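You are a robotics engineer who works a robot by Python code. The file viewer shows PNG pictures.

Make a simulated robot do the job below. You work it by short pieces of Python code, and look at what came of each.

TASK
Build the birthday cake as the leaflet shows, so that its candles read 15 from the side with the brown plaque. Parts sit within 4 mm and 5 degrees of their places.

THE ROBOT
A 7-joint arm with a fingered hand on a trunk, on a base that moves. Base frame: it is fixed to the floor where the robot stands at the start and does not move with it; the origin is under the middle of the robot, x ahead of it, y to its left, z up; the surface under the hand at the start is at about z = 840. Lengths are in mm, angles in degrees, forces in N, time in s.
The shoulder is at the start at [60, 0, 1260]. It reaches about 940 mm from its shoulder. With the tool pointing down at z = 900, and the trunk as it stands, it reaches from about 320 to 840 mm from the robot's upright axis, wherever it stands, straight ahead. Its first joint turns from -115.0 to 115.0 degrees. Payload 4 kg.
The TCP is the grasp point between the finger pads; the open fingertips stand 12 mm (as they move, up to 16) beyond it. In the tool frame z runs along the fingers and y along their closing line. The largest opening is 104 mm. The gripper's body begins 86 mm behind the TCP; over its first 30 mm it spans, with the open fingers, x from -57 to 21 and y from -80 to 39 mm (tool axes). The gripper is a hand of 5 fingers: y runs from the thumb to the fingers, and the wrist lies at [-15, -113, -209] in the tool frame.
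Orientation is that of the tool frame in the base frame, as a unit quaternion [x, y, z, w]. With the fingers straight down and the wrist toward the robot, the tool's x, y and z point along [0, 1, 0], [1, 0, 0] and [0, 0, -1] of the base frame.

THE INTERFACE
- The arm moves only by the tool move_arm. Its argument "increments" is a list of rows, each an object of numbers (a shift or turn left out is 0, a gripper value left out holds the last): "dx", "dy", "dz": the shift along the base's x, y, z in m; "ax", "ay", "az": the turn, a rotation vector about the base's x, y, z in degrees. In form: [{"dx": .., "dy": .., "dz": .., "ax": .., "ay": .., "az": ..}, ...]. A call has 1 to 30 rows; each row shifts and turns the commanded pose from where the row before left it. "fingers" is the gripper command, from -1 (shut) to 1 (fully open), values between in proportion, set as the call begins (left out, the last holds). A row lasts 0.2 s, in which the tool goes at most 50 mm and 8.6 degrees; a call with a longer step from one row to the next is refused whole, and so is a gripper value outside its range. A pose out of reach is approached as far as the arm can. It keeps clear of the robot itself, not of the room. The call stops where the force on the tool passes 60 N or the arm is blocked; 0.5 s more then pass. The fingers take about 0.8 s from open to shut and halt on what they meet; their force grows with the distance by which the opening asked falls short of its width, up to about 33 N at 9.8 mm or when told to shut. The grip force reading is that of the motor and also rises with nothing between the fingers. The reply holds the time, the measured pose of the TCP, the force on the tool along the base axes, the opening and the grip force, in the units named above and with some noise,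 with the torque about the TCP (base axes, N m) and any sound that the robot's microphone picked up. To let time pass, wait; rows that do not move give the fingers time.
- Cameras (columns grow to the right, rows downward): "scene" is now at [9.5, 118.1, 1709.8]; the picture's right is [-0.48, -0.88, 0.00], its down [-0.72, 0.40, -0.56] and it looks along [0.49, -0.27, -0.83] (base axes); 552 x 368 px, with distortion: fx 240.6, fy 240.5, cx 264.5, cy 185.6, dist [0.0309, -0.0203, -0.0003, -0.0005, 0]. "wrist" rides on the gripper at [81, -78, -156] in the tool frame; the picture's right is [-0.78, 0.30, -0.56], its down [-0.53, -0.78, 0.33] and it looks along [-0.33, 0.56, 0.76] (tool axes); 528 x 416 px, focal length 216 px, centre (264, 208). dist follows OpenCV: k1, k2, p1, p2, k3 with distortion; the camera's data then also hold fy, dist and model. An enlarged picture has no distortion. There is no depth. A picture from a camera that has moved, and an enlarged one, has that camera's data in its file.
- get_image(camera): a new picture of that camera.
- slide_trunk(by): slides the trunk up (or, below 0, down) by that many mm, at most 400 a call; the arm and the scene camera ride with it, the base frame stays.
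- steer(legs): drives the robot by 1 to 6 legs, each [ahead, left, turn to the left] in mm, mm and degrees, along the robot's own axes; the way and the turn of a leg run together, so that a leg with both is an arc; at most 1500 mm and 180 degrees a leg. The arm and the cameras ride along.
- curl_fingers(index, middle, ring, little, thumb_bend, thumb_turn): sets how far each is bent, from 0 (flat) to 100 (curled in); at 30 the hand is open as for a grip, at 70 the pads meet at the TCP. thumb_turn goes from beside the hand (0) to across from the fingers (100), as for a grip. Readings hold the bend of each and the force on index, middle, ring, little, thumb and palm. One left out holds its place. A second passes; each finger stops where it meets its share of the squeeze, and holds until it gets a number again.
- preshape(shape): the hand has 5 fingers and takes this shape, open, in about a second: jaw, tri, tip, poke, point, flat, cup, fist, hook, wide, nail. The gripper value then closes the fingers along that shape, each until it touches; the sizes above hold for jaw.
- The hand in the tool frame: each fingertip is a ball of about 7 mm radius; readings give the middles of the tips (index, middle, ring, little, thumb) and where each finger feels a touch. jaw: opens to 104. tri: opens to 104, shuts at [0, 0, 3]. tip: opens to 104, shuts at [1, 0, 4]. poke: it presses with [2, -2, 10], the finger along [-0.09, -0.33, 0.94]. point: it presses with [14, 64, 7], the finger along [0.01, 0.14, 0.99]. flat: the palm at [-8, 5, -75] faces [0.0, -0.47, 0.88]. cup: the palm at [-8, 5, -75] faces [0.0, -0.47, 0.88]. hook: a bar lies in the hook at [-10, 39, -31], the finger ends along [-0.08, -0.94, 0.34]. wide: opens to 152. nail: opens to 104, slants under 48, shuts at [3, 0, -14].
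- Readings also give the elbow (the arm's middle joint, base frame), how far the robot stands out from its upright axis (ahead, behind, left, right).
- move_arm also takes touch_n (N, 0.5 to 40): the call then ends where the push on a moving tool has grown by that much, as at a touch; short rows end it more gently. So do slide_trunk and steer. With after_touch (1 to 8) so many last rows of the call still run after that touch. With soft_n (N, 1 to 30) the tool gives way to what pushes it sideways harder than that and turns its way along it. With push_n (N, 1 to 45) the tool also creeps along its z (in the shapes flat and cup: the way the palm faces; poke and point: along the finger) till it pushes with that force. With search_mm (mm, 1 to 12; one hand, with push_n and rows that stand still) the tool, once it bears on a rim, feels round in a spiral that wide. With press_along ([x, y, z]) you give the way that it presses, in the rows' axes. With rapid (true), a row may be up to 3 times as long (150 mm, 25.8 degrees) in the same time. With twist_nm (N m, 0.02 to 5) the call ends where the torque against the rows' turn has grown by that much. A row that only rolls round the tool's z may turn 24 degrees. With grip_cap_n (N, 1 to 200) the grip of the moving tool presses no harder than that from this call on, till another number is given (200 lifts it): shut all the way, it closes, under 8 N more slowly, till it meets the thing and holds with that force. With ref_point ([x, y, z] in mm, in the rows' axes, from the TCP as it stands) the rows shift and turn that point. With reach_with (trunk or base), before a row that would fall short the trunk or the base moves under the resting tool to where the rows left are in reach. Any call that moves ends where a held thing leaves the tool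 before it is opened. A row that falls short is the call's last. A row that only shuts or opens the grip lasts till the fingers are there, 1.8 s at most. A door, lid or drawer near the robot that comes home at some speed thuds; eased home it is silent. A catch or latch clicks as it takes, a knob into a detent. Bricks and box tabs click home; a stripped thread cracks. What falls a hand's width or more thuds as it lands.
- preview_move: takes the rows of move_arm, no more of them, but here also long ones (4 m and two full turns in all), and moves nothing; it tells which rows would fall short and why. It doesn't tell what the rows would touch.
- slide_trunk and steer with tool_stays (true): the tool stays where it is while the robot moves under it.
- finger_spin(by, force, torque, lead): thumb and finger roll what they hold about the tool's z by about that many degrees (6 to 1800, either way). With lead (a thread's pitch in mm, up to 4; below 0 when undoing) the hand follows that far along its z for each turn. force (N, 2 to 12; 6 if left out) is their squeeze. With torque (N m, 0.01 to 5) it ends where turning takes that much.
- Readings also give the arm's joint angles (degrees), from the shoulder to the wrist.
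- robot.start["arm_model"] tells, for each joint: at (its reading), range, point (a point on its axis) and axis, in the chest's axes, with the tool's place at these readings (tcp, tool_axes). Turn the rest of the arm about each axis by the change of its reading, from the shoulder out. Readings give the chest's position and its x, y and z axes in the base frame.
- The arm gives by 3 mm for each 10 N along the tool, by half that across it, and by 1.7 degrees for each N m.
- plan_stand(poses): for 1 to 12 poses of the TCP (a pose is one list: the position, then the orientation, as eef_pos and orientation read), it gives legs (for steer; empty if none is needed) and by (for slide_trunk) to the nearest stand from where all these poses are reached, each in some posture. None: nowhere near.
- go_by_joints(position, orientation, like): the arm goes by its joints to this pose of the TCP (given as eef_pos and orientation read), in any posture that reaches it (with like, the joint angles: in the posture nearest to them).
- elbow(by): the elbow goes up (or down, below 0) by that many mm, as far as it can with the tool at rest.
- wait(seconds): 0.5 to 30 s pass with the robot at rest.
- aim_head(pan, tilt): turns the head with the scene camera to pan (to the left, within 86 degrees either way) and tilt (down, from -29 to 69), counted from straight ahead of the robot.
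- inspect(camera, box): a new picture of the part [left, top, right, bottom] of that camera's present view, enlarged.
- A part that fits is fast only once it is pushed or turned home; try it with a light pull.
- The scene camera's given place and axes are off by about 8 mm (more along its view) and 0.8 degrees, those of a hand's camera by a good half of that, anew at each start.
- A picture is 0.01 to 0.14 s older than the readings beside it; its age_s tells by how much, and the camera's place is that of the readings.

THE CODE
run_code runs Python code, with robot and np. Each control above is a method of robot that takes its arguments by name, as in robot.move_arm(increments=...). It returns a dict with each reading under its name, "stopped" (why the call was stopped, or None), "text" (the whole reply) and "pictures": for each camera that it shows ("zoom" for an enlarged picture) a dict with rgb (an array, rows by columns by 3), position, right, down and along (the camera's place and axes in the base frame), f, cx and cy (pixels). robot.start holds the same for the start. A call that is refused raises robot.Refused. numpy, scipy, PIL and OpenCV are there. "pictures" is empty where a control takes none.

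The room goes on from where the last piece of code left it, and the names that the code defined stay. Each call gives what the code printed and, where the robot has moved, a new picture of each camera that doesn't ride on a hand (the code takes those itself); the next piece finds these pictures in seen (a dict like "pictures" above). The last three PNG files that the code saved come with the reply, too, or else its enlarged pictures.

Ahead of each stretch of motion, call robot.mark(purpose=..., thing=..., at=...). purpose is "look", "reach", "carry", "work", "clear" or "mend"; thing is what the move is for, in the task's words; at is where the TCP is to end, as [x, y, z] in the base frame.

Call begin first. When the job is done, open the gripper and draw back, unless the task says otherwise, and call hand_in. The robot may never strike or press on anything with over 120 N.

Request:
begin()

```text
The code runs in /workdir/runs/start0.
time: 0.0
eef_pos: [486.9, 323.9, 1156.5]
orientation: [0.707, 0.707, -0.001, 0.0]
ft_force: [0.6, -0.4, 0.4]
ft_torque: [-0.01, 0.01, 0.03]
gripper_width: 103.7
gripper_force: 0.0
shape: jaw
bend: [30.0, 30.0, 30.0, 30.0, 30.0, 97.0]
finger forces: [0.0, 0.0, 0.1, 0.0, 0.1, 0.1]
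fingertips: [[6.6, 58.1, 3.4], [-11.2, 58.7, 4.3], [-27.5, 58.9, 0.3], [-43.3, 56.9, -19.0], [-0.8, -59.1, 2.3]]
joint angles: [-25.7, 28.2, 24.0, 99.8, 119.1, -42.1, -92.3]
elbow: [209.3, 71.5, 1569.3]
trunk travel left (down, up): [-840.0, 150.0]
robot x, y, heading: [2.6, 4.0, 0.0]
stands out: [564.0, 276.0, 356.0, 276.0]
chest position: [1.4, 1.9, 1260.6]
chest axes: [[1.0, 0.0, -0.0012], [0.0, 1.0, -0.0015], [0.0012, 0.0015, 1.0]]
head pan, tilt: [-29.0, 55.8]
at 0 s; pictures: scene
```

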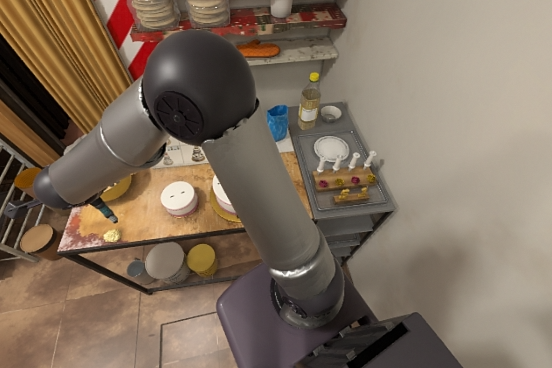

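```python
from PIL import Image
import numpy as np
print(robot.start.keys())
print(robot.start['arm_model'])
def save(p,name,scale=1):
    im=Image.fromarray(p['rgb'])
    if scale!=1: im=im.resize((int(im.width*scale),int(im.height*scale)),Image.LANCZOS)
    im.save(name)
r=robot.inspect(camera='scene',box=[290,110,400,220]); z=r['pictures']['zoom']; print({k:v for k,v in z.items() if k!='rgb'}, z['rgb'].shape)
save(z,'a.png')
r=robot.inspect(camera='scene',box=[90,120,260,260]); save(r['pictures']['zoom'],'b.png')
r=robot.get_image(camera='wrist'); save(r['pictures']['wrist'],'c.png',2)
print(r['text'])
```

```text
dict_keys(['stopped', 'text', 'time', 'eef_pos', 'orientation', 'ft_force', 'ft_torque', 'gripper_width', 'gripper_force', 'shape', 'bend', 'finger forces', 'fingertips', 'joint angles', 'elbow', 'trunk travel left (down, up)', 'robot x, y, heading', 'stands out', 'chest position', 'chest axes', 'head pan, tilt', 'pictures', 'arm_model'])
{'at': [-25.73, 28.23, 23.99, 99.78, 119.05, -42.12, -92.34], 'range': [[-112.0, 112.0], [-18.0, 155.0], [-147.0, 147.0], [2.0, 152.0], [-164.0, 164.0], [-115.0, 115.0], [-172.0, 172.0]], 'point': [[58.6, -1.8, -99.8], [58.5, -1.9, 0.2], [103.1, 19.5, 92.8], [207.3, 69.5, 308.8], [259.8, 144.7, 244.6], [371.4, 304.5, 108.0], [413.6, 304.6, 52.1]], 'axis': [[0.0012, 0.0015, -1.0], [-0.4342, 0.9008, 0.0008], [0.4251, 0.204, 0.8819], [-0.7196, 0.6672, 0.1925], [0.4689, 0.6713, -0.574], [0.7971, -0.0418, 0.6023], [0.6029, 0.0016, -0.7978]], 'slides': [False, False, False, False, False, False, False], 'tcp': [485.1, 319.9, -101.1], 'tool_axes': [[-0.0001, 1.0, 0.0019], [1.0, 0.0001, 0.0014], [0.0014, 0.0019, -1.0]]}
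{'position': array([   9.5,  118.1, 1709.8]), 'right': array([-0.4841, -0.875 ,  0.0019]), 'down': array([-0.7244,  0.3996, -0.5618]), 'along': array([ 0.4908, -0.2734, -0.8273]), 'f': 816.4, 'cx': 4.6, 'cy': 255.6, 'age_s': 0.048} (372, 552, 3)
taken
at 0 s; pictures: a.png, b.png, c.png
```

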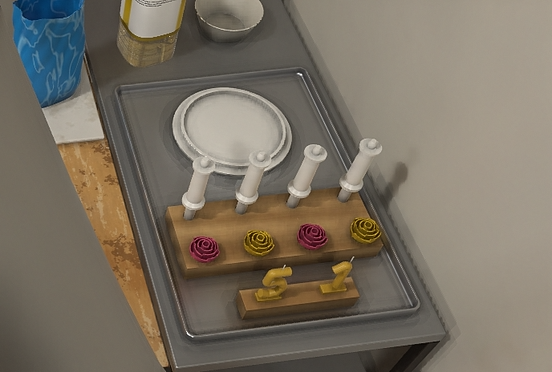

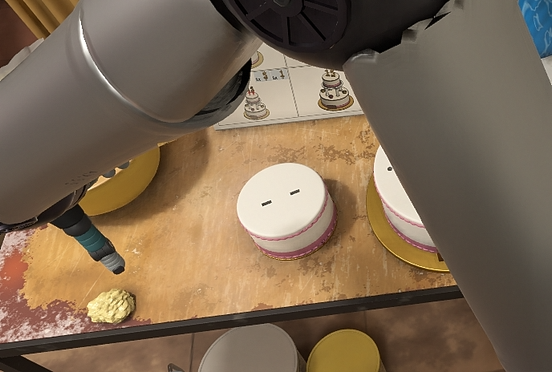

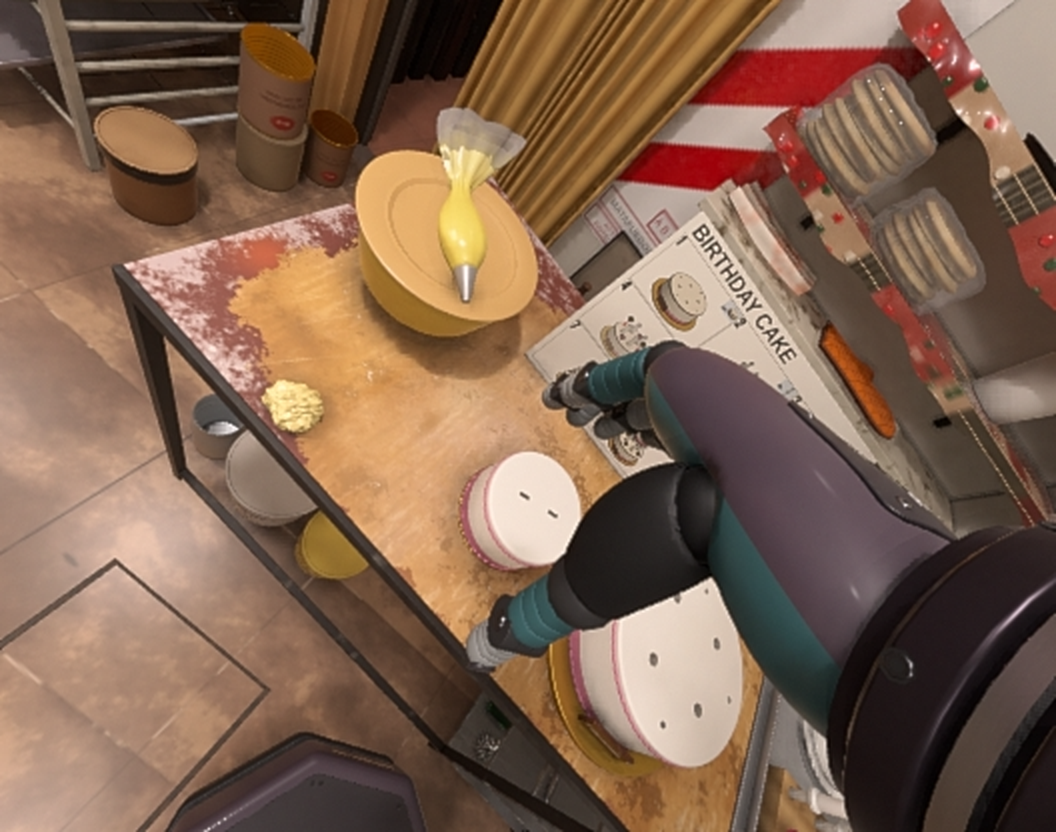

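```python
r=robot.inspect(camera='wrist',box=[255,95,405,245]); save(r['pictures']['zoom'],'a.png',2)
r=robot.inspect(camera='wrist',box=[220,210,400,400]); save(r['pictures']['zoom'],'b.png',2)
r=robot.inspect(camera='scene',box=[150,125,220,175]); save(r['pictures']['zoom'],'c.png',2)
r=robot.get_image(camera='wrist');print({k:v for k,v in r['pictures']['wrist'].items() if k!='rgb'})
r=robot.get_image(camera='scene');print({k:v for k,v in r['pictures']['scene'].items() if k!='rgb'})
```

```text
{'position': array([ 409.1,  403.5, 1311.6]), 'right': array([ 0.2967, -0.7755,  0.5573]), 'down': array([-0.7771, -0.5352, -0.331 ]), 'along': array([ 0.555 , -0.3349, -0.7614]), 'f': 216.2, 'cx': 264.0, 'cy': 208.0, 'age_s': 0.022}
{'position': array([   9.5,  118.1, 1709.8]), 'right': array([-0.4841, -0.875 ,  0.0019]), 'down': array([-0.7244,  0.3996, -0.5618]), 'along': array([ 0.4908, -0.2734, -0.8273]), 'f': 240.6, 'cx': 264.5, 'cy': 185.6, 'fy': 240.5, 'dist': array([ 0.0309, -0.0203, -0.0003, -0.0005,  0.    ]), 'model': 'radial', 'age_s': 0.048}
at 0 s; pictures: a.png, b.png, c.png
```

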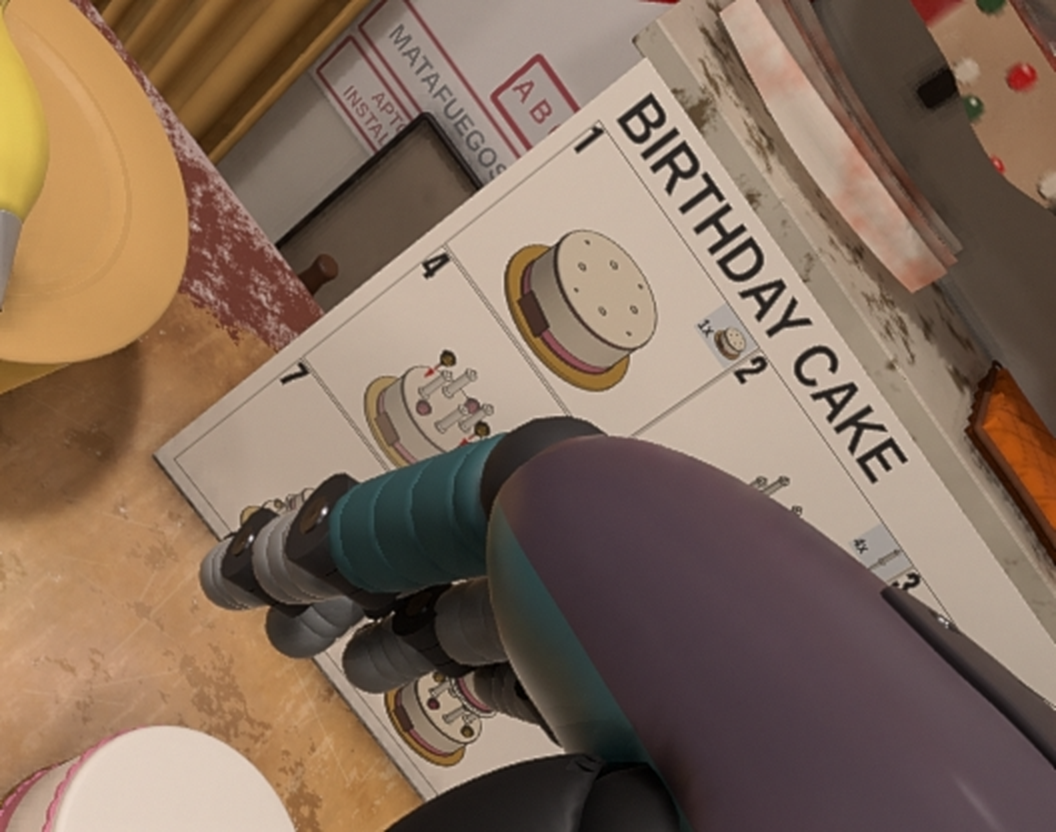

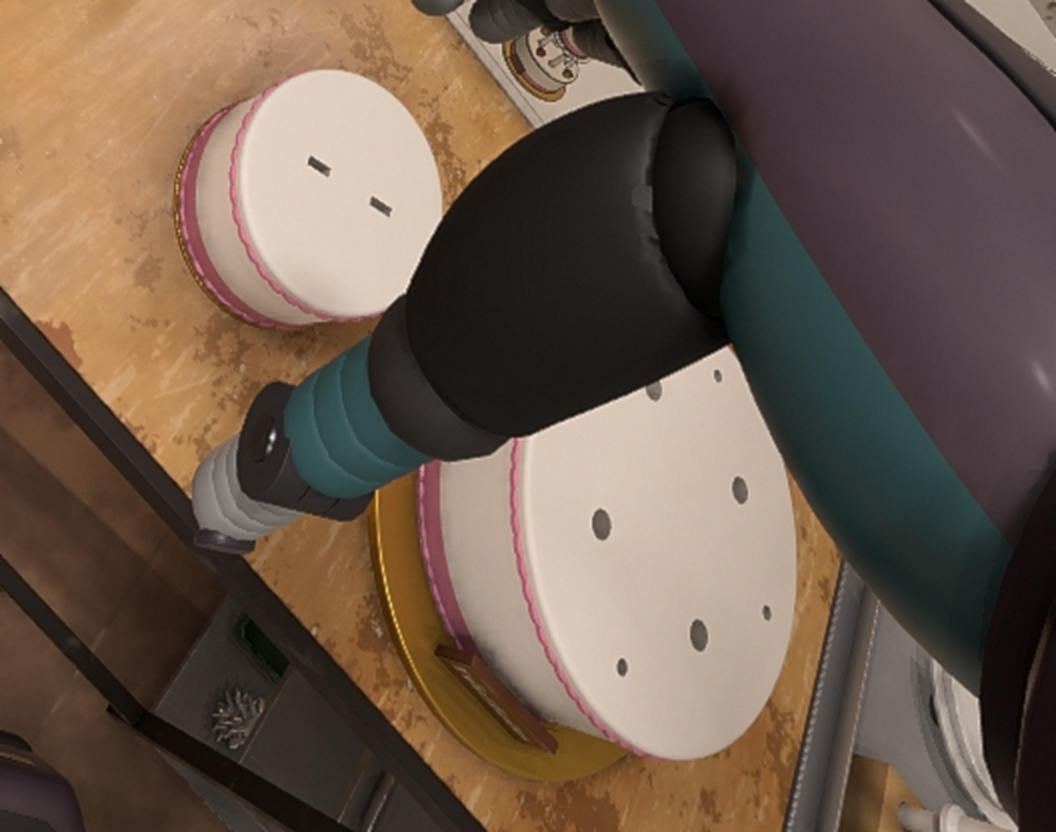

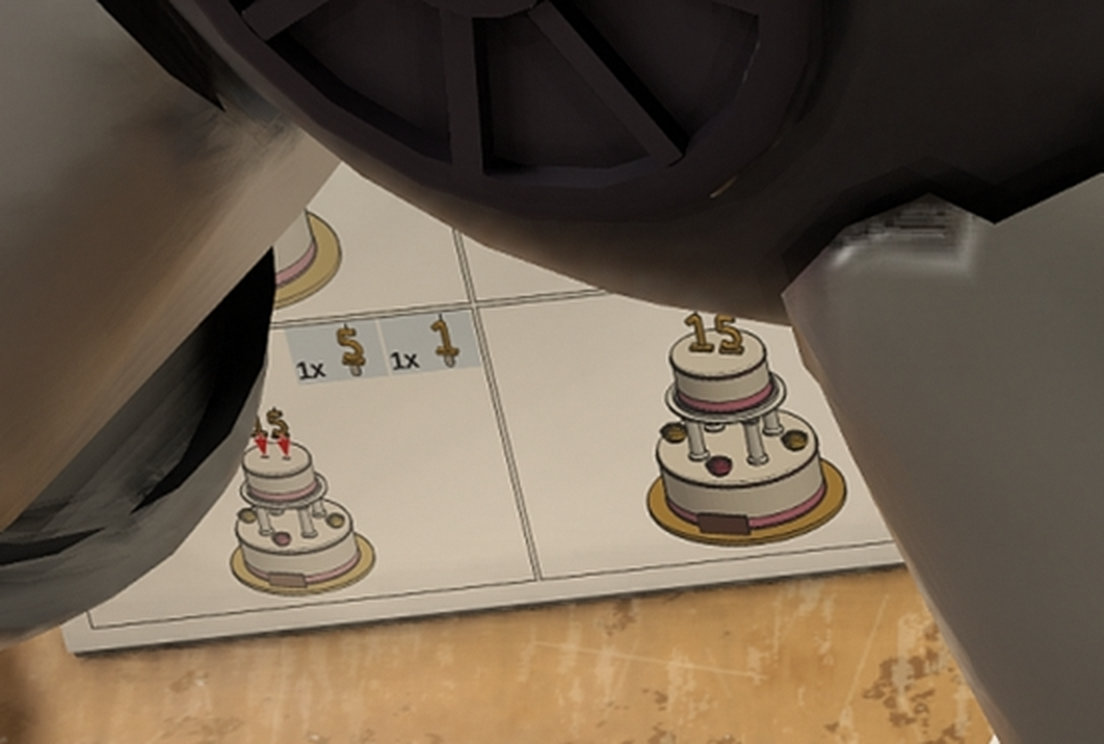

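```python
import cv2
from scipy.spatial.transform import Rotation as R
from scipy.optimize import least_squares
np.set_printoptions(precision=2,suppress=True,linewidth=160)
def cam(p): return {k:v for k,v in p.items() if k!='rgb'}
def ray(p,u,v):
    if 'dist' in p and p['dist'] is not None:
        K=np.array([[p['f'],0,p['cx']],[0,p.get('fy',p['f']),p['cy']],[0,0,1.]])
        x,y=cv2.undistortPoints(np.array([[[u,v]]],float),K,np.array(p['dist'],float))[0,0]
    else:
        x=(u-p['cx'])/p['f']; y=(v-p['cy'])/p['f']
    d=np.array(p['along'])+x*np.array(p['right'])+y*np.array(p['down'])
    return np.array(p['position'],float), d/np.linalg.norm(d)
def onz(p,u,v,z):
    o,d=ray(p,u,v); return o+d*(z-o[2])/d[2]
def proj(p,X):
    X=np.atleast_2d(np.array(X,float))-p['position']
    x=X@p['right']/(X@p['along']); y=X@p['down']/(X@p['along'])
    if 'dist' in p and p['dist'] is not None:
        k1,k2,p1,p2,k3=p['dist']; r2=x*x+y*y; f=1+k1*r2+k2*r2*r2+k3*r2**3
        x,y=x*f+2*p1*x*y+p2*(r2+2*x*x), y*f+p1*(r2+2*y*y)+2*p2*x*y
    return np.stack([x*p['f']+p['cx'],y*p.get('fy',p['f'])+p['cy']],1)
def tri(obs):
    A=np.zeros((3,3));b=np.zeros(3);rs=[]
    for p,u,v in obs:
        o,d=ray(p,u,v);M=np.eye(3)-np.outer(d,d);A+=M;b+=M@o;rs.append((o,M))
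    X=np.linalg.solve(A,b)
    return X,[round(float(np.linalg.norm(M@(X-o))),2) for o,M in rs]
def zoom(c,box,name=None,scale=1):
    p=robot.inspect(camera=c,box=[int(round(b)) for b in box])['pictures']['zoom']
    if name: save(p,name,scale)
    return p
S0=robot.get_image(camera='scene')['pictures']['scene']
W0=robot.get_image(camera='wrist')['pictures']['wrist']
zs=zoom('scene',[150,170,220,225],'a.png',2)
zw=zoom('wrist',[220,215,310,295],'b.png',2)
zt=zoom('scene',[305,130,390,210],'c.png',2)
for n,(u,v) in dict(top=(178,200),base=(232,200),plate=(331,149),rack=(345,182),cand=(350,197),tabl=(60,252),tabr=(312,222)).items():
    print(n,onz(S0,u,v,840),onz(S0,u,v,900))
```

```text
top [636.36 182.41 840.  ] [593.12 177.98 900.  ]
base [527.43 -14.61 840.  ] [491.7   -5.46 900.  ]
plate [ 557.59 -556.7   840.  ] [ 519.78 -510.15  900.  ]
rack [ 370.96 -489.18  840.  ] [ 346.02 -447.29  900.  ]
cand [ 300.09 -457.39  840.  ] [ 280.04 -417.69  900.  ]
tabl [628.77 622.78 840.  ] [586.05 587.97 900.  ]
tabr [ 282.2  -249.64  840.  ] [ 263.39 -224.27  900.  ]
at 0 s; pictures: a.png, b.png, c.png
```

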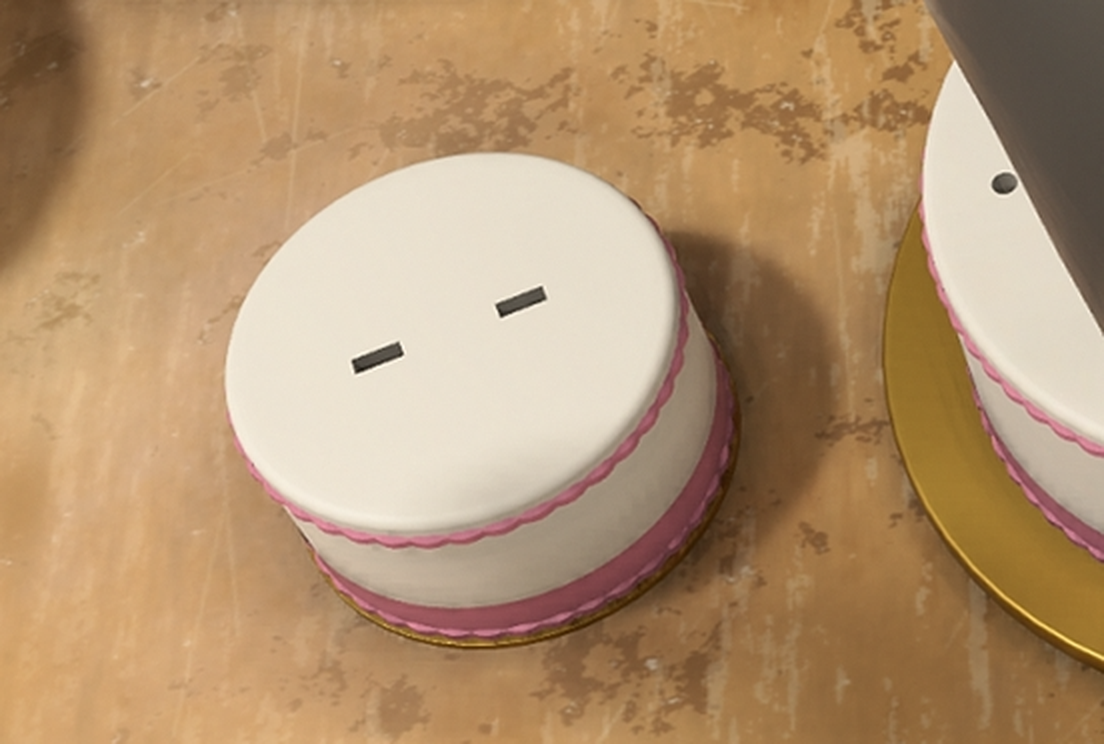

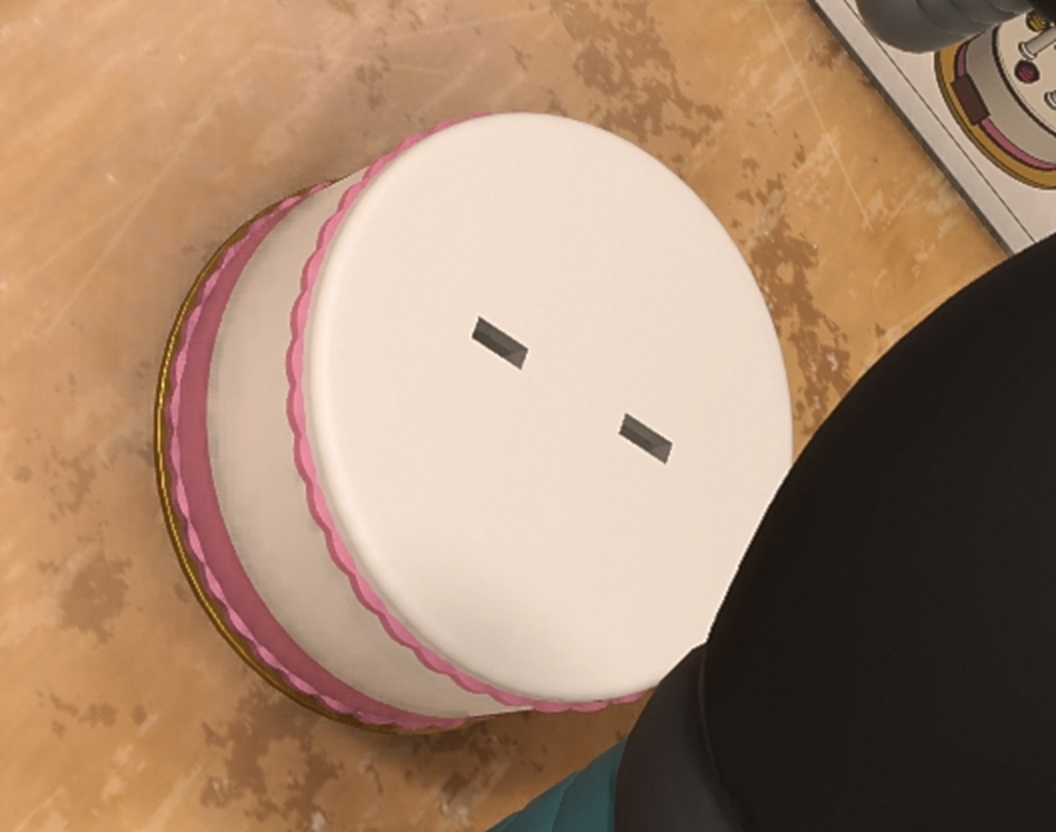

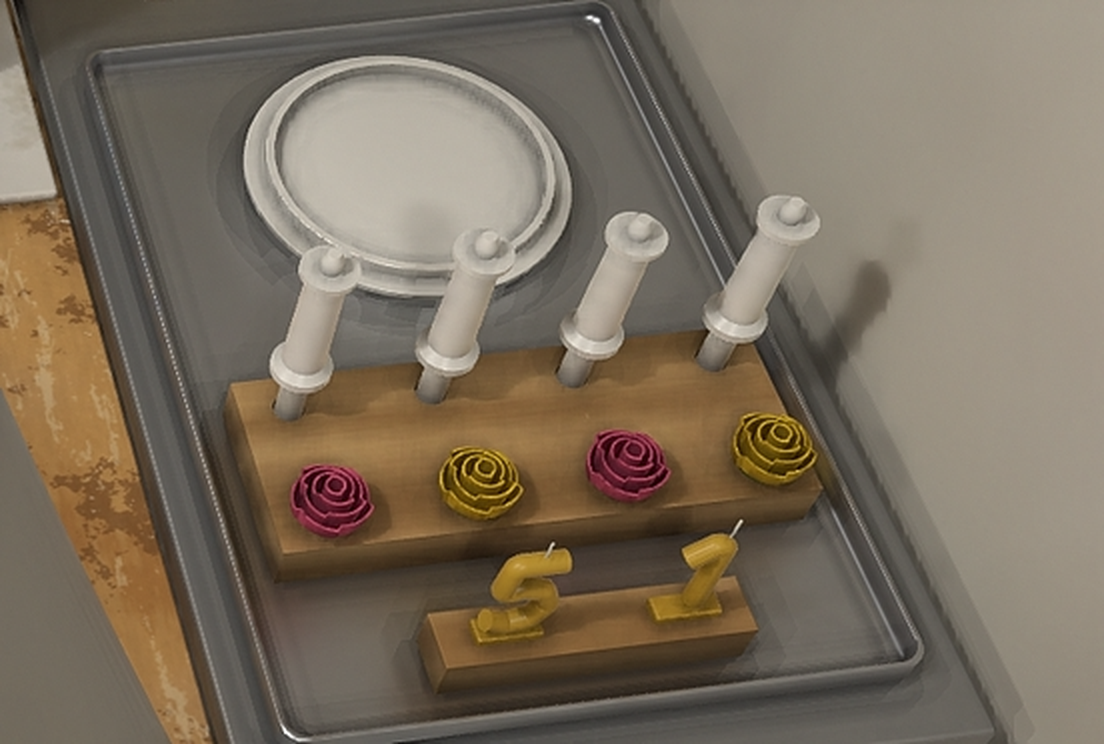

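```python
print(tri([(zs,377/2,357/2),(zw,500/2,343/2)]))
print(tri([(zs,520/2,301/2),(zw,645/2,439/2)]))
zb=zoom('wrist',[265,280,385,395],'a.png',2)
print(cam(zb))
zp=zoom('scene',[310,132,358,168],'b.png',2)
zr=zoom('scene',[312,148,382,206],'c.png',2)
print(cam(zp),cam(zr))
```

```text
(array([611.56, 192.9 , 907.46]), [2.51, 2.51])
(array([609.79, 150.76, 907.86]), [2.56, 2.56])
{'position': array([ 409.1,  403.5, 1311.6]), 'right': array([ 0.3 , -0.78,  0.56]), 'down': array([-0.78, -0.54, -0.33]), 'along': array([ 0.56, -0.33, -0.76]), 'f': 782.0, 'cx': 43.3, 'cy': -260.5, 'age_s': 0.022}
{'position': array([   9.5,  118.1, 1709.8]), 'right': array([-0.48, -0.88,  0.  ]), 'down': array([-0.72,  0.4 , -0.56]), 'along': array([ 0.49, -0.27, -0.83]), 'f': 2486.8, 'cx': -439.9, 'cy': 552.9, 'age_s': 0.048} {'position': array([   9.5,  118.1, 1709.8]), 'right': array([-0.48, -0.88,  0.  ]), 'down': array([-0.72,  0.4 , -0.56]), 'along': array([ 0.49, -0.27, -0.83]), 'f': 1548.2, 'cx': -252.6, 'cy': 241.2, 'age_s': 0.048}
at 0 s; pictures: a.png, b.png, c.png
```

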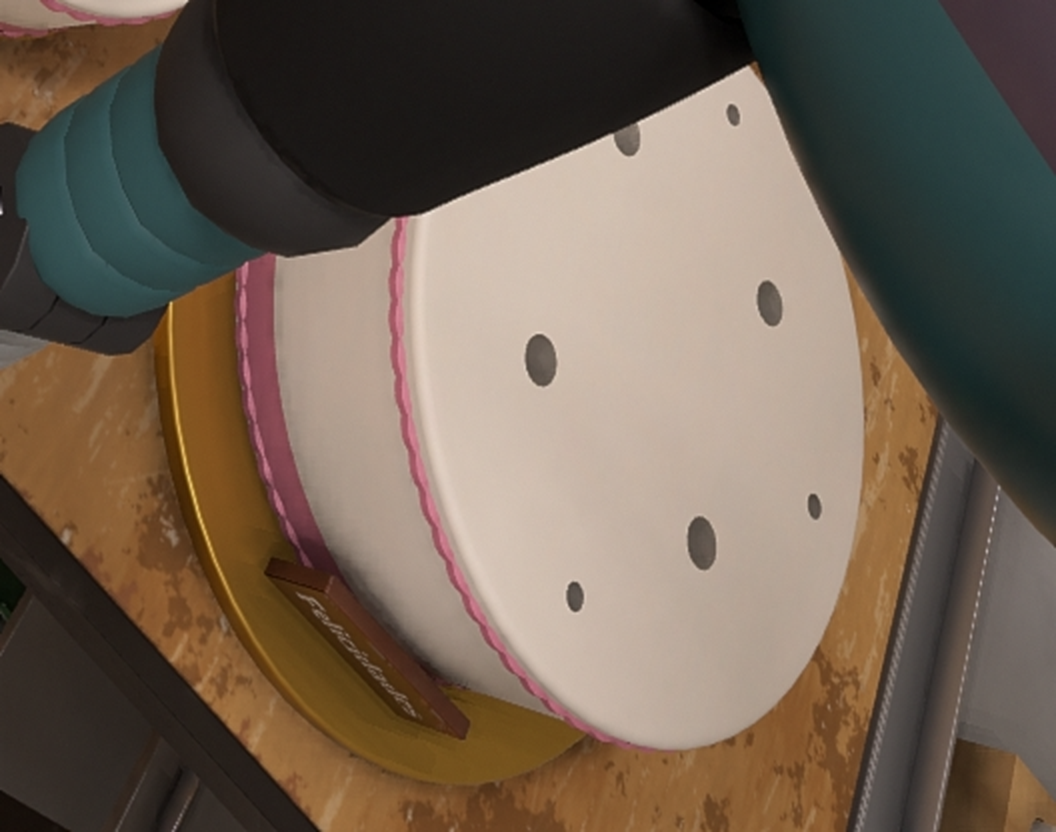

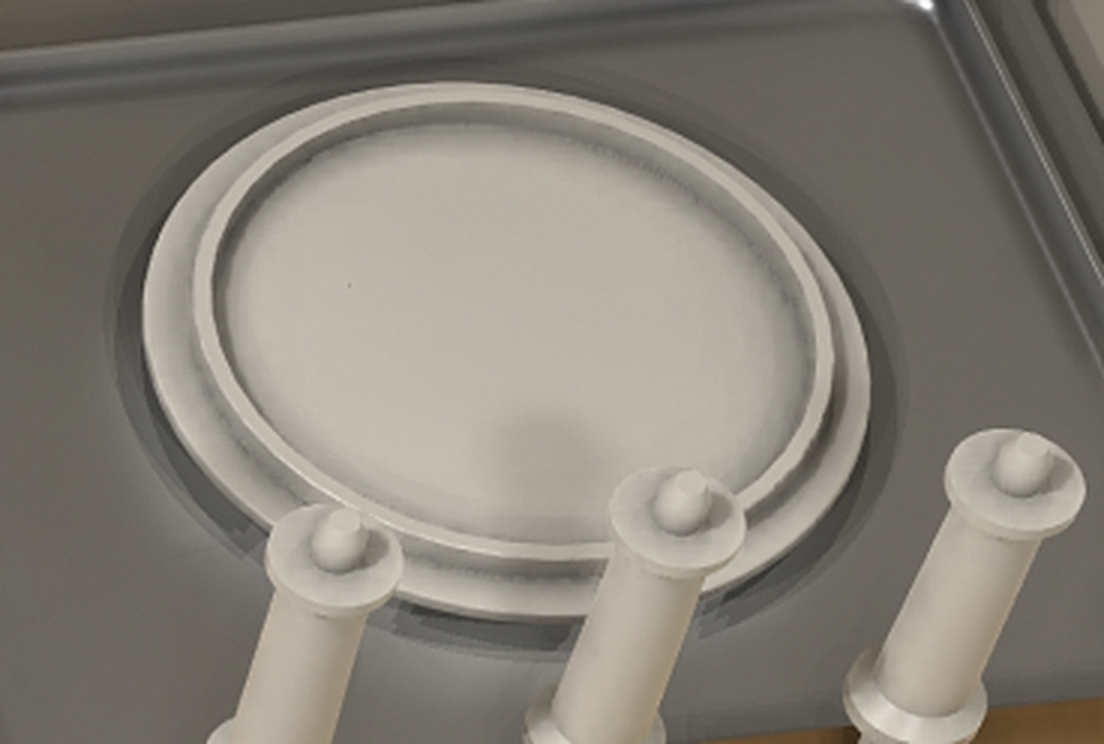

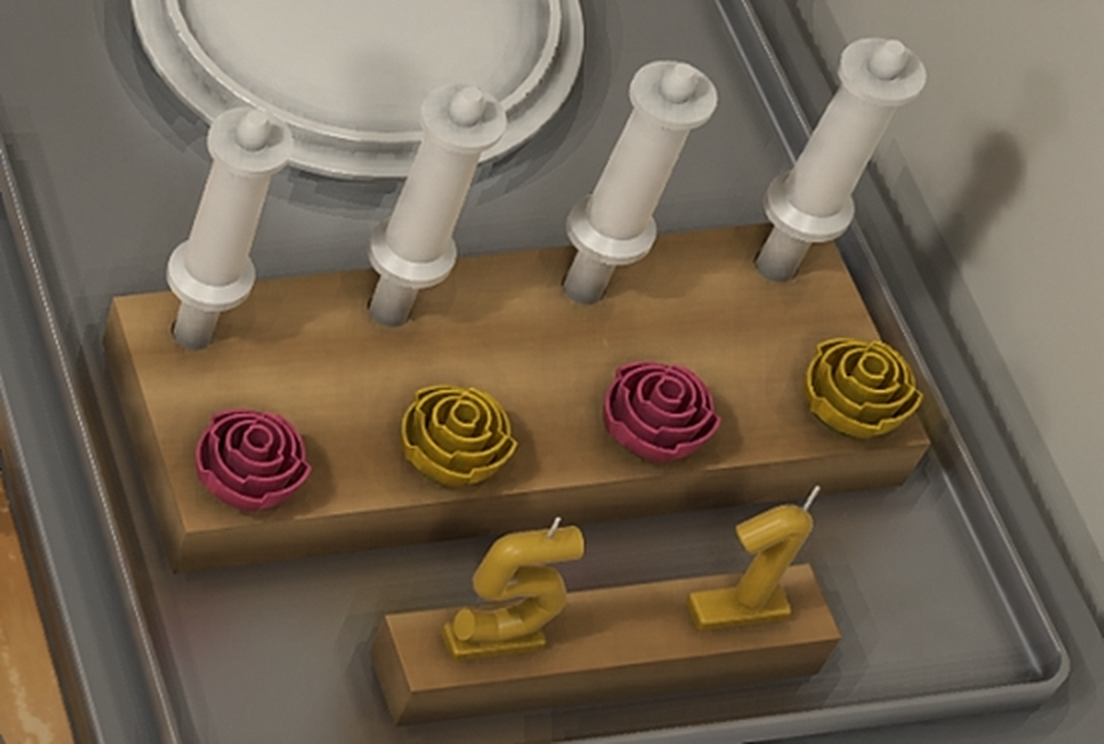

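```python
for zz in (860,870,880):
    print(zz,[onz(zr,u/2,v/2,zz)[:2] for u,v in [(192,335),(388,311),(583,289),(776,267)]])
print('rack corners top',[onz(zr,u/2,v/2,870)[:2] for u,v in [(113,298),(186,532),(927,441)]])
print('bottom',[onz(zr,u/2,v/2,843)[:2] for u,v in [(175,572),(906,486)]])
print('cart edge at wall',[onz(S0,u,v,840)[:2] for u,v in [(346,102),(394,208)]])
for zz in (910,920,930):
    print(zz,[onz(zb,u/2,v/2,zz)[:2] for u,v in [(540,360),(769,303),(701,543),(627,135),(575,596),(814,506),(733,115)]], onz(zs,1004/2,183/2,zz))
R0=R.from_matrix(np.array([[0,1,0],[1,0,0],[0,0,-1.]]).T)
def yawR(a,pitch=0,roll=0):
    # a: yaw about base z; pitch: about tool x; roll: about tool y
    return R.from_euler('z',a,degrees=True)*R0*R.from_euler('x',pitch,degrees=True)*R.from_euler('y',roll,degrees=True)
def pose(p,r): return [float(x) for x in list(p)+list(r.as_quat())]
print(robot.plan_stand(poses=[pose([350,-570,950],yawR(-22)),pose([550,-550,860],yawR(-22)),pose([500,-20,950],yawR(-22)),pose([610,170,880],yawR(-22)),pose([280,-460,900],yawR(-22))])['text'])
```

```text
860 [array([ 451.62, -401.73]), array([ 427.38, -467.11]), array([ 402.34, -532.36]), array([ 377.39, -597.68])]
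870 [array([ 446.42, -395.61]), array([ 422.46, -460.23]), array([ 397.72, -524.71]), array([ 373.06, -589.26])]
880 [array([ 441.22, -389.49]), array([ 417.54, -453.34]), array([ 393.1 , -517.05]), array([ 368.73, -580.83])]
rack corners top [array([ 472.33, -381.35]), array([ 382.37, -346.39]), array([ 293.13, -582.8 ])]
bottom [array([ 383.19, -348.69]), array([ 291.76, -585.87])]
cart edge at wall [array([ 804.26, -852.93]), array([ 172.74, -579.4 ])]
910 [array([512.92, -36.36]), array([ 568.57, -150.36]), array([ 483.85, -121.56]), array([597.27, -66.01]), array([454.27, -64.18]), array([ 511.07, -180.86]), array([ 627.27, -123.21])] [581.97  10.56 910.  ]
920 [array([510.34, -25.4 ]), array([ 564.6 , -136.57]), array([ 481.99, -108.49]), array([592.58, -54.32]), array([453.14, -52.53]), array([ 508.53, -166.31]), array([ 621.83, -110.1 ])] [574.81  11.91 920.  ]
930 [array([507.75, -14.45]), array([ 560.63, -122.78]), array([480.13, -95.41]), array([587.89, -42.63]), array([452.02, -40.89]), array([ 506.  , -151.76]), array([616.4 , -96.98])] [567.66  13.25 930.  ]
legs: [[0.0, -150.0, 0.0]]
by: -100.0
at 0 s; pictures: scene
```

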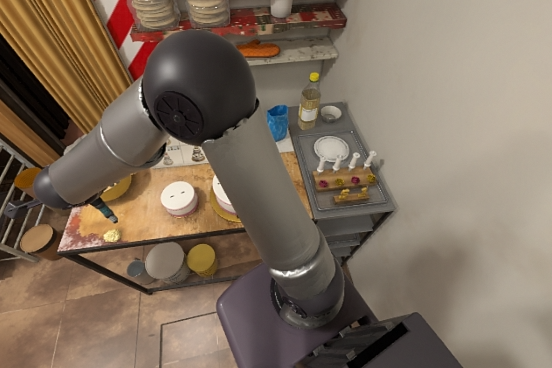

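```python
for p in ([373,-589,950],[373,-589,1060],[550,-550,860],[550,-550,900],[500,-20,950],[610,170,880],[280,-460,900],[530,-80,1150]):
    for a,pt in ((-22,0),(-45,0),(-22,15),(-22,-15)):
        print(p,a,pt,robot.plan_stand(poses=[pose(p,yawR(a,pt))])['text'].replace('\n',' '))
print(yawR(0,15).as_matrix())
```

```text
[373, -589, 950] -22 0 legs: [[0.0, -75.0, 0.0]] by: 0.0
[373, -589, 950] -45 0 legs: [[0.0, -75.0, 0.0]] by: 0.0
[373, -589, 950] -22 15 legs: [[0.0, -150.0, 0.0]] by: 0.0
[373, -589, 950] -22 -15 legs: [[0.0, -75.0, 0.0]] by: 0.0
[373, -589, 1060] -22 0 legs: [[0.0, -75.0, 0.0]] by: 0.0
[373, -589, 1060] -45 0 legs: [] by: 0.0
[373, -589, 1060] -22 15 legs: [[0.0, -150.0, 0.0]] by: 0.0
[373, -589, 1060] -22 -15 legs: [] by: 0.0
[550, -550, 860] -22 0 legs: [[0.0, -150.0, 0.0]] by: 0.0
[550, -550, 860] -45 0 legs: [[0.0, -150.0, 0.0]] by: 0.0
[550, -550, 860] -22 15 legs: [[0.0, -150.0, 0.0]] by: -100.0
[550, -550, 860] -22 -15 legs: [[0.0, -75.0, 0.0]] by: -100.0
[550, -550, 900] -22 0 legs: [[0.0, -150.0, 0.0]] by: 0.0
[550, -550, 900] -45 0 legs: [[0.0, -150.0, 0.0]] by: 0.0
[550, -550, 900] -22 15 legs: [[0.0, -150.0, 0.0]] by: -100.0
[550, -550, 900] -22 -15 legs: [[0.0, -75.0, 0.0]] by: -100.0
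[500, -20, 950] -22 0 legs: [] by: 0.0
[500, -20, 950] -45 0 legs: [] by: 0.0
[500, -20, 950] -22 15 legs: [] by: 0.0
[500, -20, 950] -22 -15 legs: [] by: 0.0
[610, 170, 880] -22 0 legs: [] by: 0.0
[610, 170, 880] -45 0 legs: [] by: 0.0
[610, 170, 880] -22 15 legs: [] by: 0.0
[610, 170, 880] -22 -15 legs: [] by: 0.0
[280, -460, 900] -22 0 legs: [] by: 0.0
[280, -460, 900] -45 0 legs: [] by: 0.0
[280, -460, 900] -22 15 legs: [] by: 0.0
[280, -460, 900] -22 -15 legs: [] by: 0.0
[530, -80, 1150] -22 0 legs: [] by: 0.0
[530, -80, 1150] -45 0 legs: [] by: 0.0
[530, -80, 1150] -22 15 legs: [] by: 0.0
[530, -80, 1150] -22 -15 legs: [] by: 0.0
[[ 0.    0.97 -0.26]
 [ 1.    0.    0.  ]
 [ 0.   -0.26 -0.97]]
at 0 s; pictures: scene
```

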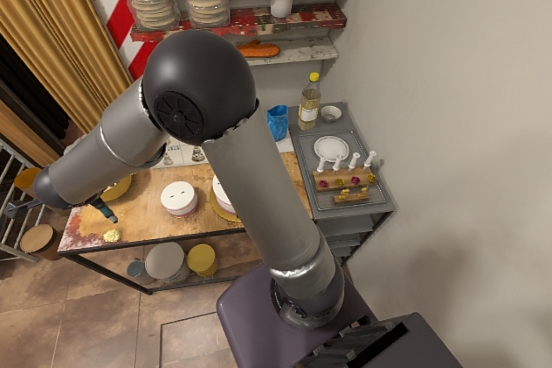

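```python
last=robot.start
def cur():
    return np.array(last['eef_pos'],float),R.from_quat(last['orientation'])
def row(p0,r0,p1,r1):
    d=(np.array(p1,float)-p0)/1000; a=(r1*r0.inv()).as_rotvec(degrees=True)
    return dict(dx=float(d[0]),dy=float(d[1]),dz=float(d[2]),ax=float(a[0]),ay=float(a[1]),az=float(a[2]))
def preview(wps,start=None):
    p,r=cur() if start is None else start; rows=[]
    for q,s in wps:
        rows.append(row(p,r,q,s)); p,r=np.array(q,float),s
    o=robot.preview_move(increments=rows); return o['text']
print(preview([([373,-589,1080],yawR(-22)),([373,-589,950],yawR(-22))]))
print(preview([([373,-589,1080],yawR(-45)),([373,-589,950],yawR(-45))]))
print(preview([([450,-450,1100],yawR(-45)),([550,-550,1000],yawR(-45)),([550,-550,860],yawR(-45))]))
print(preview([([450,-450,1100],yawR(-22)),([550,-550,1000],yawR(-22)),([550,-550,860],yawR(-22))]))
```

```text
would fall short: row 1, 2 (row 1: joint 1, 7 at its end (1 is at the shoulder); short by 171.0 mm and 3.0 degrees; another posture of the arm reaches the last pose; with reach_with the robot looks for a place from which the rows are in reach)
fingertips at the last pose, as now bent (base frame): [[429.0, -607.0, 948.0], [423.0, -623.0, 947.0], [417.0, -639.0, 951.0], [410.0, -652.0, 970.0], [318.0, -569.0, 949.0]]
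every row is in reach
fingertips at the last pose, as now bent (base frame): [[418.0, -627.0, 948.0], [407.0, -640.0, 947.0], [395.0, -652.0, 951.0], [383.0, -661.0, 970.0], [331.0, -549.0, 949.0]]
every row is in reach
fingertips at the last pose, as now bent (base frame): [[595.0, -588.0, 858.0], [584.0, -601.0, 857.0], [572.0, -613.0, 861.0], [560.0, -622.0, 880.0], [508.0, -510.0, 859.0]]
would fall short: row 2, 3 (row 2: joint 7 at its end (1 is at the shoulder); short by 141.0 mm and 0.0 degrees; another posture of the arm reaches the last pose; with reach_with the robot looks for a place from which the rows are in reach)
fingertips at the last pose, as now bent (base frame): [[606.0, -568.0, 858.0], [600.0, -584.0, 857.0], [594.0, -600.0, 861.0], [587.0, -613.0, 880.0], [495.0, -530.0, 859.0]]
at 0 s; pictures: scene
```

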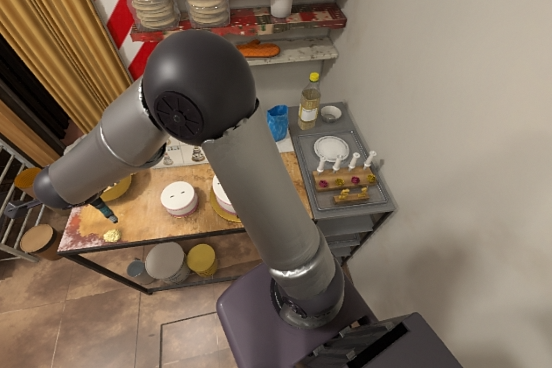

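```python
AM=robot.start['arm_model']
q0=np.array(AM['at']); RNG=np.array(AM['range']); PT=np.array(AM['point']); AX=np.array(AM['axis']); AX/=np.linalg.norm(AX,axis=1)[:,None]
T0=np.array(AM['tcp']); RT0=R.from_matrix(np.array(AM['tool_axes']).T).as_matrix()
def rotm(a,t):
    K=np.array([[0,-a[2],a[1]],[a[2],0,-a[0]],[-a[1],a[0],0]]); return np.eye(3)+np.sin(t)*K+(1-np.cos(t))*K@K
def fk(q,full=False):
    M=np.eye(3);t=np.zeros(3);pts=[];axs=[]
    for i in range(7):
        pts.append(M@PT[i]+t);axs.append(M@AX[i])
        Ri=rotm(AX[i],np.radians(q[i]-q0[i])); t=M@(PT[i]-Ri@PT[i])+t; M=M@Ri
    if full: return M@T0+t,M@RT0,np.array(pts),np.array(axs)
    return M@T0+t,M@RT0
def ik(p,Rm,qs,iters=60,center=0.3):
    q=np.array(qs,float); mid=RNG.mean(1); half=(RNG[:,1]-RNG[:,0])/2
    for k in range(iters):
        x,M,pts,axs=fk(q,True)
        e=np.r_[(p-x)/300,R.from_matrix(Rm@M.T).as_rotvec()]
        J=np.vstack([np.cross(axs,x-pts).T/300,axs.T])
        Ji=J.T@np.linalg.inv(J@J.T+1e-4*np.eye(6))
        u=(q-mid)/half; g=-u**7*center if k<iters-8 else 0*u
        dq=Ji@e+(np.eye(7)-Ji@J)@g
        m=np.abs(dq).max()
        if m>0.25: dq*=0.25/m
        q=np.clip(q+np.degrees(dq),RNG[:,0],RNG[:,1])
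    x,M=fk(q)
    return q,np.linalg.norm(p-x)+3*np.linalg.norm(R.from_matrix(Rm@M.T).as_rotvec(degrees=True))
def tochest(p,r,stand):
    bx,by,h,dz=stand; Rz=R.from_euler('z',h,degrees=True)
    return Rz.inv().apply(np.array(p,float)-[bx,by,1260+dz]),(Rz.inv()*r).as_matrix()
def follow(wps,stand,q):
    out=[]
    for (pa,ra),(pb,rb) in zip(wps[:-1],wps[1:]):
        rv=(rb*ra.inv()).as_rotvec(); worst=0
        for s in np.linspace(0,1,7)[1:]:
            p,M=tochest(np.array(pa)*(1-s)+np.array(pb)*s,R.from_rotvec(rv*s)*ra,stand)
            q,e=ik(p,M,q,25); worst=max(worst,e)
        out.append((q.copy(),worst))
    return out
tests=[([487,324,1156],0),([537,-79,1000],-20),([373,-589,950],-22),([537,-79,1000],-20),([453,-50,935],-109),([537,-79,1000],-20),([574,8,935],71),([537,-79,1000],-20),([550,-550,860],-22),([610,170,880],0)]
for stand in [(0,0,0,0),(-20,-60,-22,0),(-20,-60,-22,-100)]:
    print(stand)
    o=follow([(p,yawR(a)) for p,a in tests],stand,q0)
    for (p,a),(q,e) in zip(tests[1:],o): print('  ',p,a,np.round(q),round(e,1))
```

```text
(0, 0, 0, 0)
   [537, -79, 1000] -20 [ 19.  41.  12. 115.  46. -18. -40.] 0.0
   [373, -589, 950] -22 [ 86.  73.  31.  61.   2.  27. -61.] 0.0
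   [537, -79, 1000] -20 [ 23.  42.  17. 115.  49. -20. -46.] 0.0
   [453, -50, 935] -109 [ 15.  59.  29. 103. 114. -68. -13.] 0.0
   [537, -79, 1000] -20 [ 32.  44.  28. 115.  55. -26. -57.] 0.0
   [574, 8, 935] 71 [ 39.  70.  41.  85.  -3.  33. -90.] 0.0
   [537, -79, 1000] -20 [ 23.  42.  18. 115.  50. -20. -47.] 0.0
   [550, -550, 860] -22 [ 59.  91.  17.  33.  14.  28. -52.] 0.0
   [610, 170, 880] 0 [ -3.  69.  23.  90.  57. -29. -58.] 0.0
(-20, -60, -22, 0)
   [537, -79, 1000] -20 [-10.  44.  19. 111.  68. -26. -55.] 0.0
   [373, -589, 950] -22 [ 63.  67.  33.  79.  -1.  14. -54.] 0.0
   [537, -79, 1000] -20 [-23.  42.   5. 111.  65. -18. -46.] 0.0
   [453, -50, 935] -109 [-16.  64.  33.  93. 119. -75. -11.] 0.0
   [537, -79, 1000] -20 [  1.  48.  34. 111.  67. -35. -62.] 0.0
   [574, 8, 935] 71 [  1.  67.  32.  81.  15.  30. -94.] 0.0
   [537, -79, 1000] -20 [ -8.  44.  22. 111.  68. -28. -57.] 0.0
   [550, -550, 860] -22 [ 32.  82.  14.  53.  23.  15. -55.] 0.0
   [610, 170, 880] 0 [-34.  73.  24.  77.  75. -31. -72.] 0.0
(-20, -60, -22, -100)
   [537, -79, 1000] -20 [ 11.  36.  47. 111.  91. -37. -86.] 0.0
   [373, -589, 950] -22 [  83.   90.   90.   82.   91.  -53. -172.] 36.1
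   [537, -79, 1000] -20 [ 26.  54.  72. 111.  78. -57. -88.] 0.0
   [453, -50, 935] -109 [ -9.  54.  45.  97. 121. -86. -15.] 0.0
   [537, -79, 1000] -20 [ 16.  40.  54. 111.  88. -41. -86.] 0.0
   [574, 8, 935] 71 [  19.  106.  107.   82.   92.  -73. -172.] 157.9
   [537, -79, 1000] -20 [ 26.  56.  73. 111.  78. -59. -89.] 84.5
   [550, -550, 860] -22 [  55.   91.   75.   61.   91.  -39. -172.] 0.0
   [610, 170, 880] 0 [-13.  77.  62.  83.  67. -56. -92.] 0.0
at 0 s; pictures: none, as the robot has not moved
```

```python
def fitcirc(P):
    P=np.array(P)[:,:2]; A=np.c_[2*P,np.ones(len(P))]; s=np.linalg.lstsq(A,(P**2).sum(1),rcond=None)[0]
    r=np.sqrt(s[2]+s[0]**2+s[1]**2); return s[:2],r,np.std(np.linalg.norm(P-s[:2],axis=1))
print('plate',fitcirc([onz(zp,u/2,v/2,858) for u,v in [(143,310),(450,82),(870,385),(540,617),(200,470),(780,545),(250,135),(760,195)]]))
print('ring',fitcirc([onz(zp,u/2,v/2,865) for u,v in [(213,290),(470,102),(816,355),(560,545),(270,430),(290,160),(730,200)]]))
print('top',fitcirc([onz(zs,u/2,v/2,907) for u,v in [(226,380),(490,153),(676,290),(400,530),(300,215),(600,185),(590,455),(290,495)]]))
print('top board',fitcirc([onz(zs,u/2,v/2,841) for u,v in [(480,646),(741,420),(650,570),(360,615),(720,490)]]))
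def short(t): return t.split('\nfingertips')[0]
for a in (-22,-30,-35,-45):
    print(a,short(preview([([480,-100,1130],yawR(-25)),([373,-589,1080],yawR(a)),([373,-589,950],yawR(a)),([373,-589,1080],yawR(a)),([537,-79,1080],yawR(-20)),([537,-79,1000],yawR(-20))])))
print(short(preview([([537,-79,1080],yawR(-20)),([453,-50,1050],yawR(-109)),([453,-50,935],yawR(-109))])))
print(short(preview([([537,-79,1080],yawR(-20)),([574,8,1050],yawR(71)),([574,8,935],yawR(71))])))
print(short(preview([([537,-79,1080],yawR(-20)),([574,8,1050],yawR(-109)),([574,8,1050],yawR(-199)),([574,8,935],yawR(-199))])))
```

```text
plate (array([ 548.11, -546.71]), np.float64(83.08208832236062), np.float64(0.9043549125831609))
ring (array([ 547.6 , -547.86]), np.float64(68.61648707041951), np.float64(0.7323568405399566))
top (array([613.33, 171.75]), np.float64(64.0193296718606), np.float64(1.2954109875565623))
top board (array([616.9 , 171.25]), np.float64(69.95080524327845), np.float64(0.9818697537558878))
-22 would fall short: row 2, 3, 4, 5 (row 2: joint 7 at its end (1 is at the shoulder); short by 130.0 mm and 2.0 degrees; another posture of the arm reaches the last pose; with reach_with the robot looks for a place from which the rows are in reach)
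-30 would fall short: row 2, 3, 4, 5 (row 2: joint 7 at its end (1 is at the shoulder); short by 78.0 mm and 0.0 degrees; another posture of the arm reaches the last pose; with reach_with the robot looks for a place from which the rows are in reach)
-35 would fall short: row 2, 3, 4 (row 2: joint 7 at its end (1 is at the shoulder); short by 38.0 mm and 1.0 degrees; another posture of the arm reaches the last pose; with reach_with the robot looks for a place from which the rows are in reach)
-45 every row is in reach
every row is in reach
every row is in reach
every row is in reach
at 0 s; pictures: scene
```

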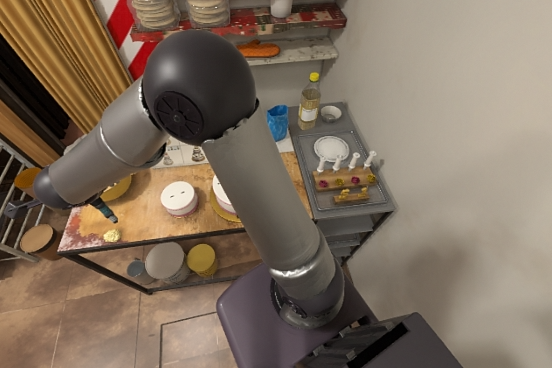

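```python
from scipy.interpolate import CubicSpline, PchipInterpolator
LOG=[]
def upd(o,show=True):
    global last
    last=o; LOG.append({k:v for k,v in o.items() if k not in('pictures',)})
    if show:
        r=R.from_quat(o['orientation']); M=r.as_matrix()
        print('t',o['time'],'stop',o['stopped'],'pos',o['eef_pos'],'yaw %.1f'%np.degrees(np.arctan2(M[1,1],M[0,1])),'z-axis',np.round(M[:,2],3),'F',o['ft_force'],'T',o['ft_torque'],'w',o['gripper_width'],'gf',o['gripper_force'],'ff',o.get('finger forces'),'q',np.round(o['joint angles']))
        for k in o:
            if 'sound' in k or 'touch' in k: print('   ',k,o[k])
    return o
def plan(wps,start=None,vmax=42,wmax=7.5,nmin=2,ease=True):
    """smooth path through waypoints (pos,rot); returns rows"""
    p0,r0=cur() if start is None else start
    P=[p0];Rs=[r0]
    for p,r in wps: P.append(np.array(p,float));Rs.append(r)
    # dense polyline
    D=[];Q=[]
    for i in range(len(P)-1):
        rv=(Rs[i+1]*Rs[i].inv()).as_rotvec()
        L=max(np.linalg.norm(P[i+1]-P[i])/vmax,np.degrees(np.linalg.norm(rv))/wmax,1e-3)
        n=max(2,int(L*20))
        for s in np.arange(n)/n:
            D.append(P[i]*(1-s)+P[i+1]*s);Q.append(R.from_rotvec(rv*s)*Rs[i])
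    D.append(P[-1]);Q.append(Rs[-1]);D=np.array(D)
    q=np.array([x.as_quat() for x in Q])
    for i in range(1,len(q)):
        if q[i]@q[i-1]<0:q[i]*=-1
    if len(wps)>1:
        # round the corners
        k=14
        def sm(A):
            B=np.vstack([2*A[0]-A[1:k+1][::-1],A,2*A[-1]-A[-k-1:-1][::-1]]); w=np.hanning(2*k+1);w/=w.sum()
            return np.stack([np.convolve(B[:,j],w,'valid') for j in range(A.shape[1])],1)
        if len(D)>k+2: D=sm(D);q=sm(q)
    q/=np.linalg.norm(q,axis=1)[:,None]; Q=R.from_quat(q)
    ds=np.maximum(np.linalg.norm(np.diff(D,axis=0),axis=1)/vmax,np.degrees((Q[1:]*Q[:-1].inv()).magnitude())/wmax)+1e-9
    S=np.r_[0,np.cumsum(ds)];L=S[-1]
    n=max(nmin,int(np.ceil(L+ (2 if ease else 0))))
    while True:
        v=np.ones(n)
        if ease:
            for i,f in enumerate((0.33,0.7)):
                if i<n: v[i]=min(v[i],f); v[n-1-i]=min(v[n-1-i],f)
        if L/v.sum()<=1.0: break
        n+=1
    ss=np.r_[0,np.cumsum(v)]/v.sum()*L
    Pp=np.stack([np.interp(ss,S,D[:,j]) for j in range(3)],1);qq=np.stack([np.interp(ss,S,q[:,j]) for j in range(4)],1)
    Rr=R.from_quat(qq)
    return [row(Pp[i],Rr[i],Pp[i+1],Rr[i+1]) for i in range(n)]
def go(wps,vmax=42,wmax=7.5,check=True,show=True,start=None,nmin=2,**kw):
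    rows=plan(wps,start=start,vmax=vmax,wmax=wmax,nmin=nmin)
    assert len(rows)<=30,len(rows)
    if check:
        t=robot.preview_move(increments=rows)['text']
        if 'every row is in reach' not in t: print('NOT MOVED',t); raise RuntimeError('preview')
    return upd(robot.move_arm(increments=rows,**kw),show)
def wrist(name=None,scale=2):
    p=robot.get_image(camera='wrist')['pictures']['wrist']
    if name: save(p,name,scale)
    return p
robot.mark(purpose='reach',thing='pillar',at=[446,-396,1080])
upd(robot.preshape(shape='tri')); print(last['text'])
go([([475,-40,1130],yawR(-22))])
W1=wrist('a.png')
```

```text
t 0.9 stop None pos [486.8, 324.3, 1156.6] yaw -0.0 z-axis [-0. -0. -1.] F [-0.1, 0.7, 0.3] T [0.03, 0.0, 0.03] w 102.2 gf 0.0 ff [0.0, 0.1, 0.0, 0.0, 0.1, 0.0] q [-26.  28.  24. 100. 119. -42. -92.]
time: 0.9
eef_pos: [486.8, 324.3, 1156.6]
orientation: [0.707, 0.707, -0.001, 0.0]
ft_force: [-0.1, 0.7, 0.3]
ft_torque: [0.03, 0.0, 0.03]
gripper_width: 102.2
gripper_force: 0.0
shape: tri
bend: [31.0, 30.0, 92.0, 92.0, 30.0, 97.0]
finger forces: [0.0, 0.1, 0.0, 0.0, 0.1, 0.0]
fingertips: [[9.3, 58.0, 2.7], [-9.1, 58.6, 3.7], [-24.3, -8.1, -50.4], [-36.9, -9.6, -56.6], [-0.8, -59.1, 2.3]]
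joint angles: [-25.8, 28.3, 24.1, 99.7, 119.1, -42.3, -92.4]
elbow: [209.3, 71.5, 1569.3]
trunk travel left (down, up): [-840.0, 150.0]
robot x, y, heading: [2.6, 4.0, 0.0]
stands out: [564.0, 276.0, 357.0, 276.0]
chest position: [1.4, 1.9, 1260.6]
chest axes: [[1.0, 0.0, -0.0012], [0.0, 1.0, -0.0015], [0.0012, 0.0015, 1.0]]
head pan, tilt: [-29.0, 55.8]
t 3.9 stop None pos [475.4, -41.8, 1129.0] yaw -21.9 z-axis [ 0.    0.01 -1.  ] F [0.0, 0.4, 0.5] T [-0.03, 0.0, 0.0] w 102.2 gf 0.1 ff [0.1, 0.1, 0.0, 0.1, 0.1, 0.0] q [  9.  12.   7. 127. 113. -14. -98.]
at 4 s; pictures: scene, a.png
```

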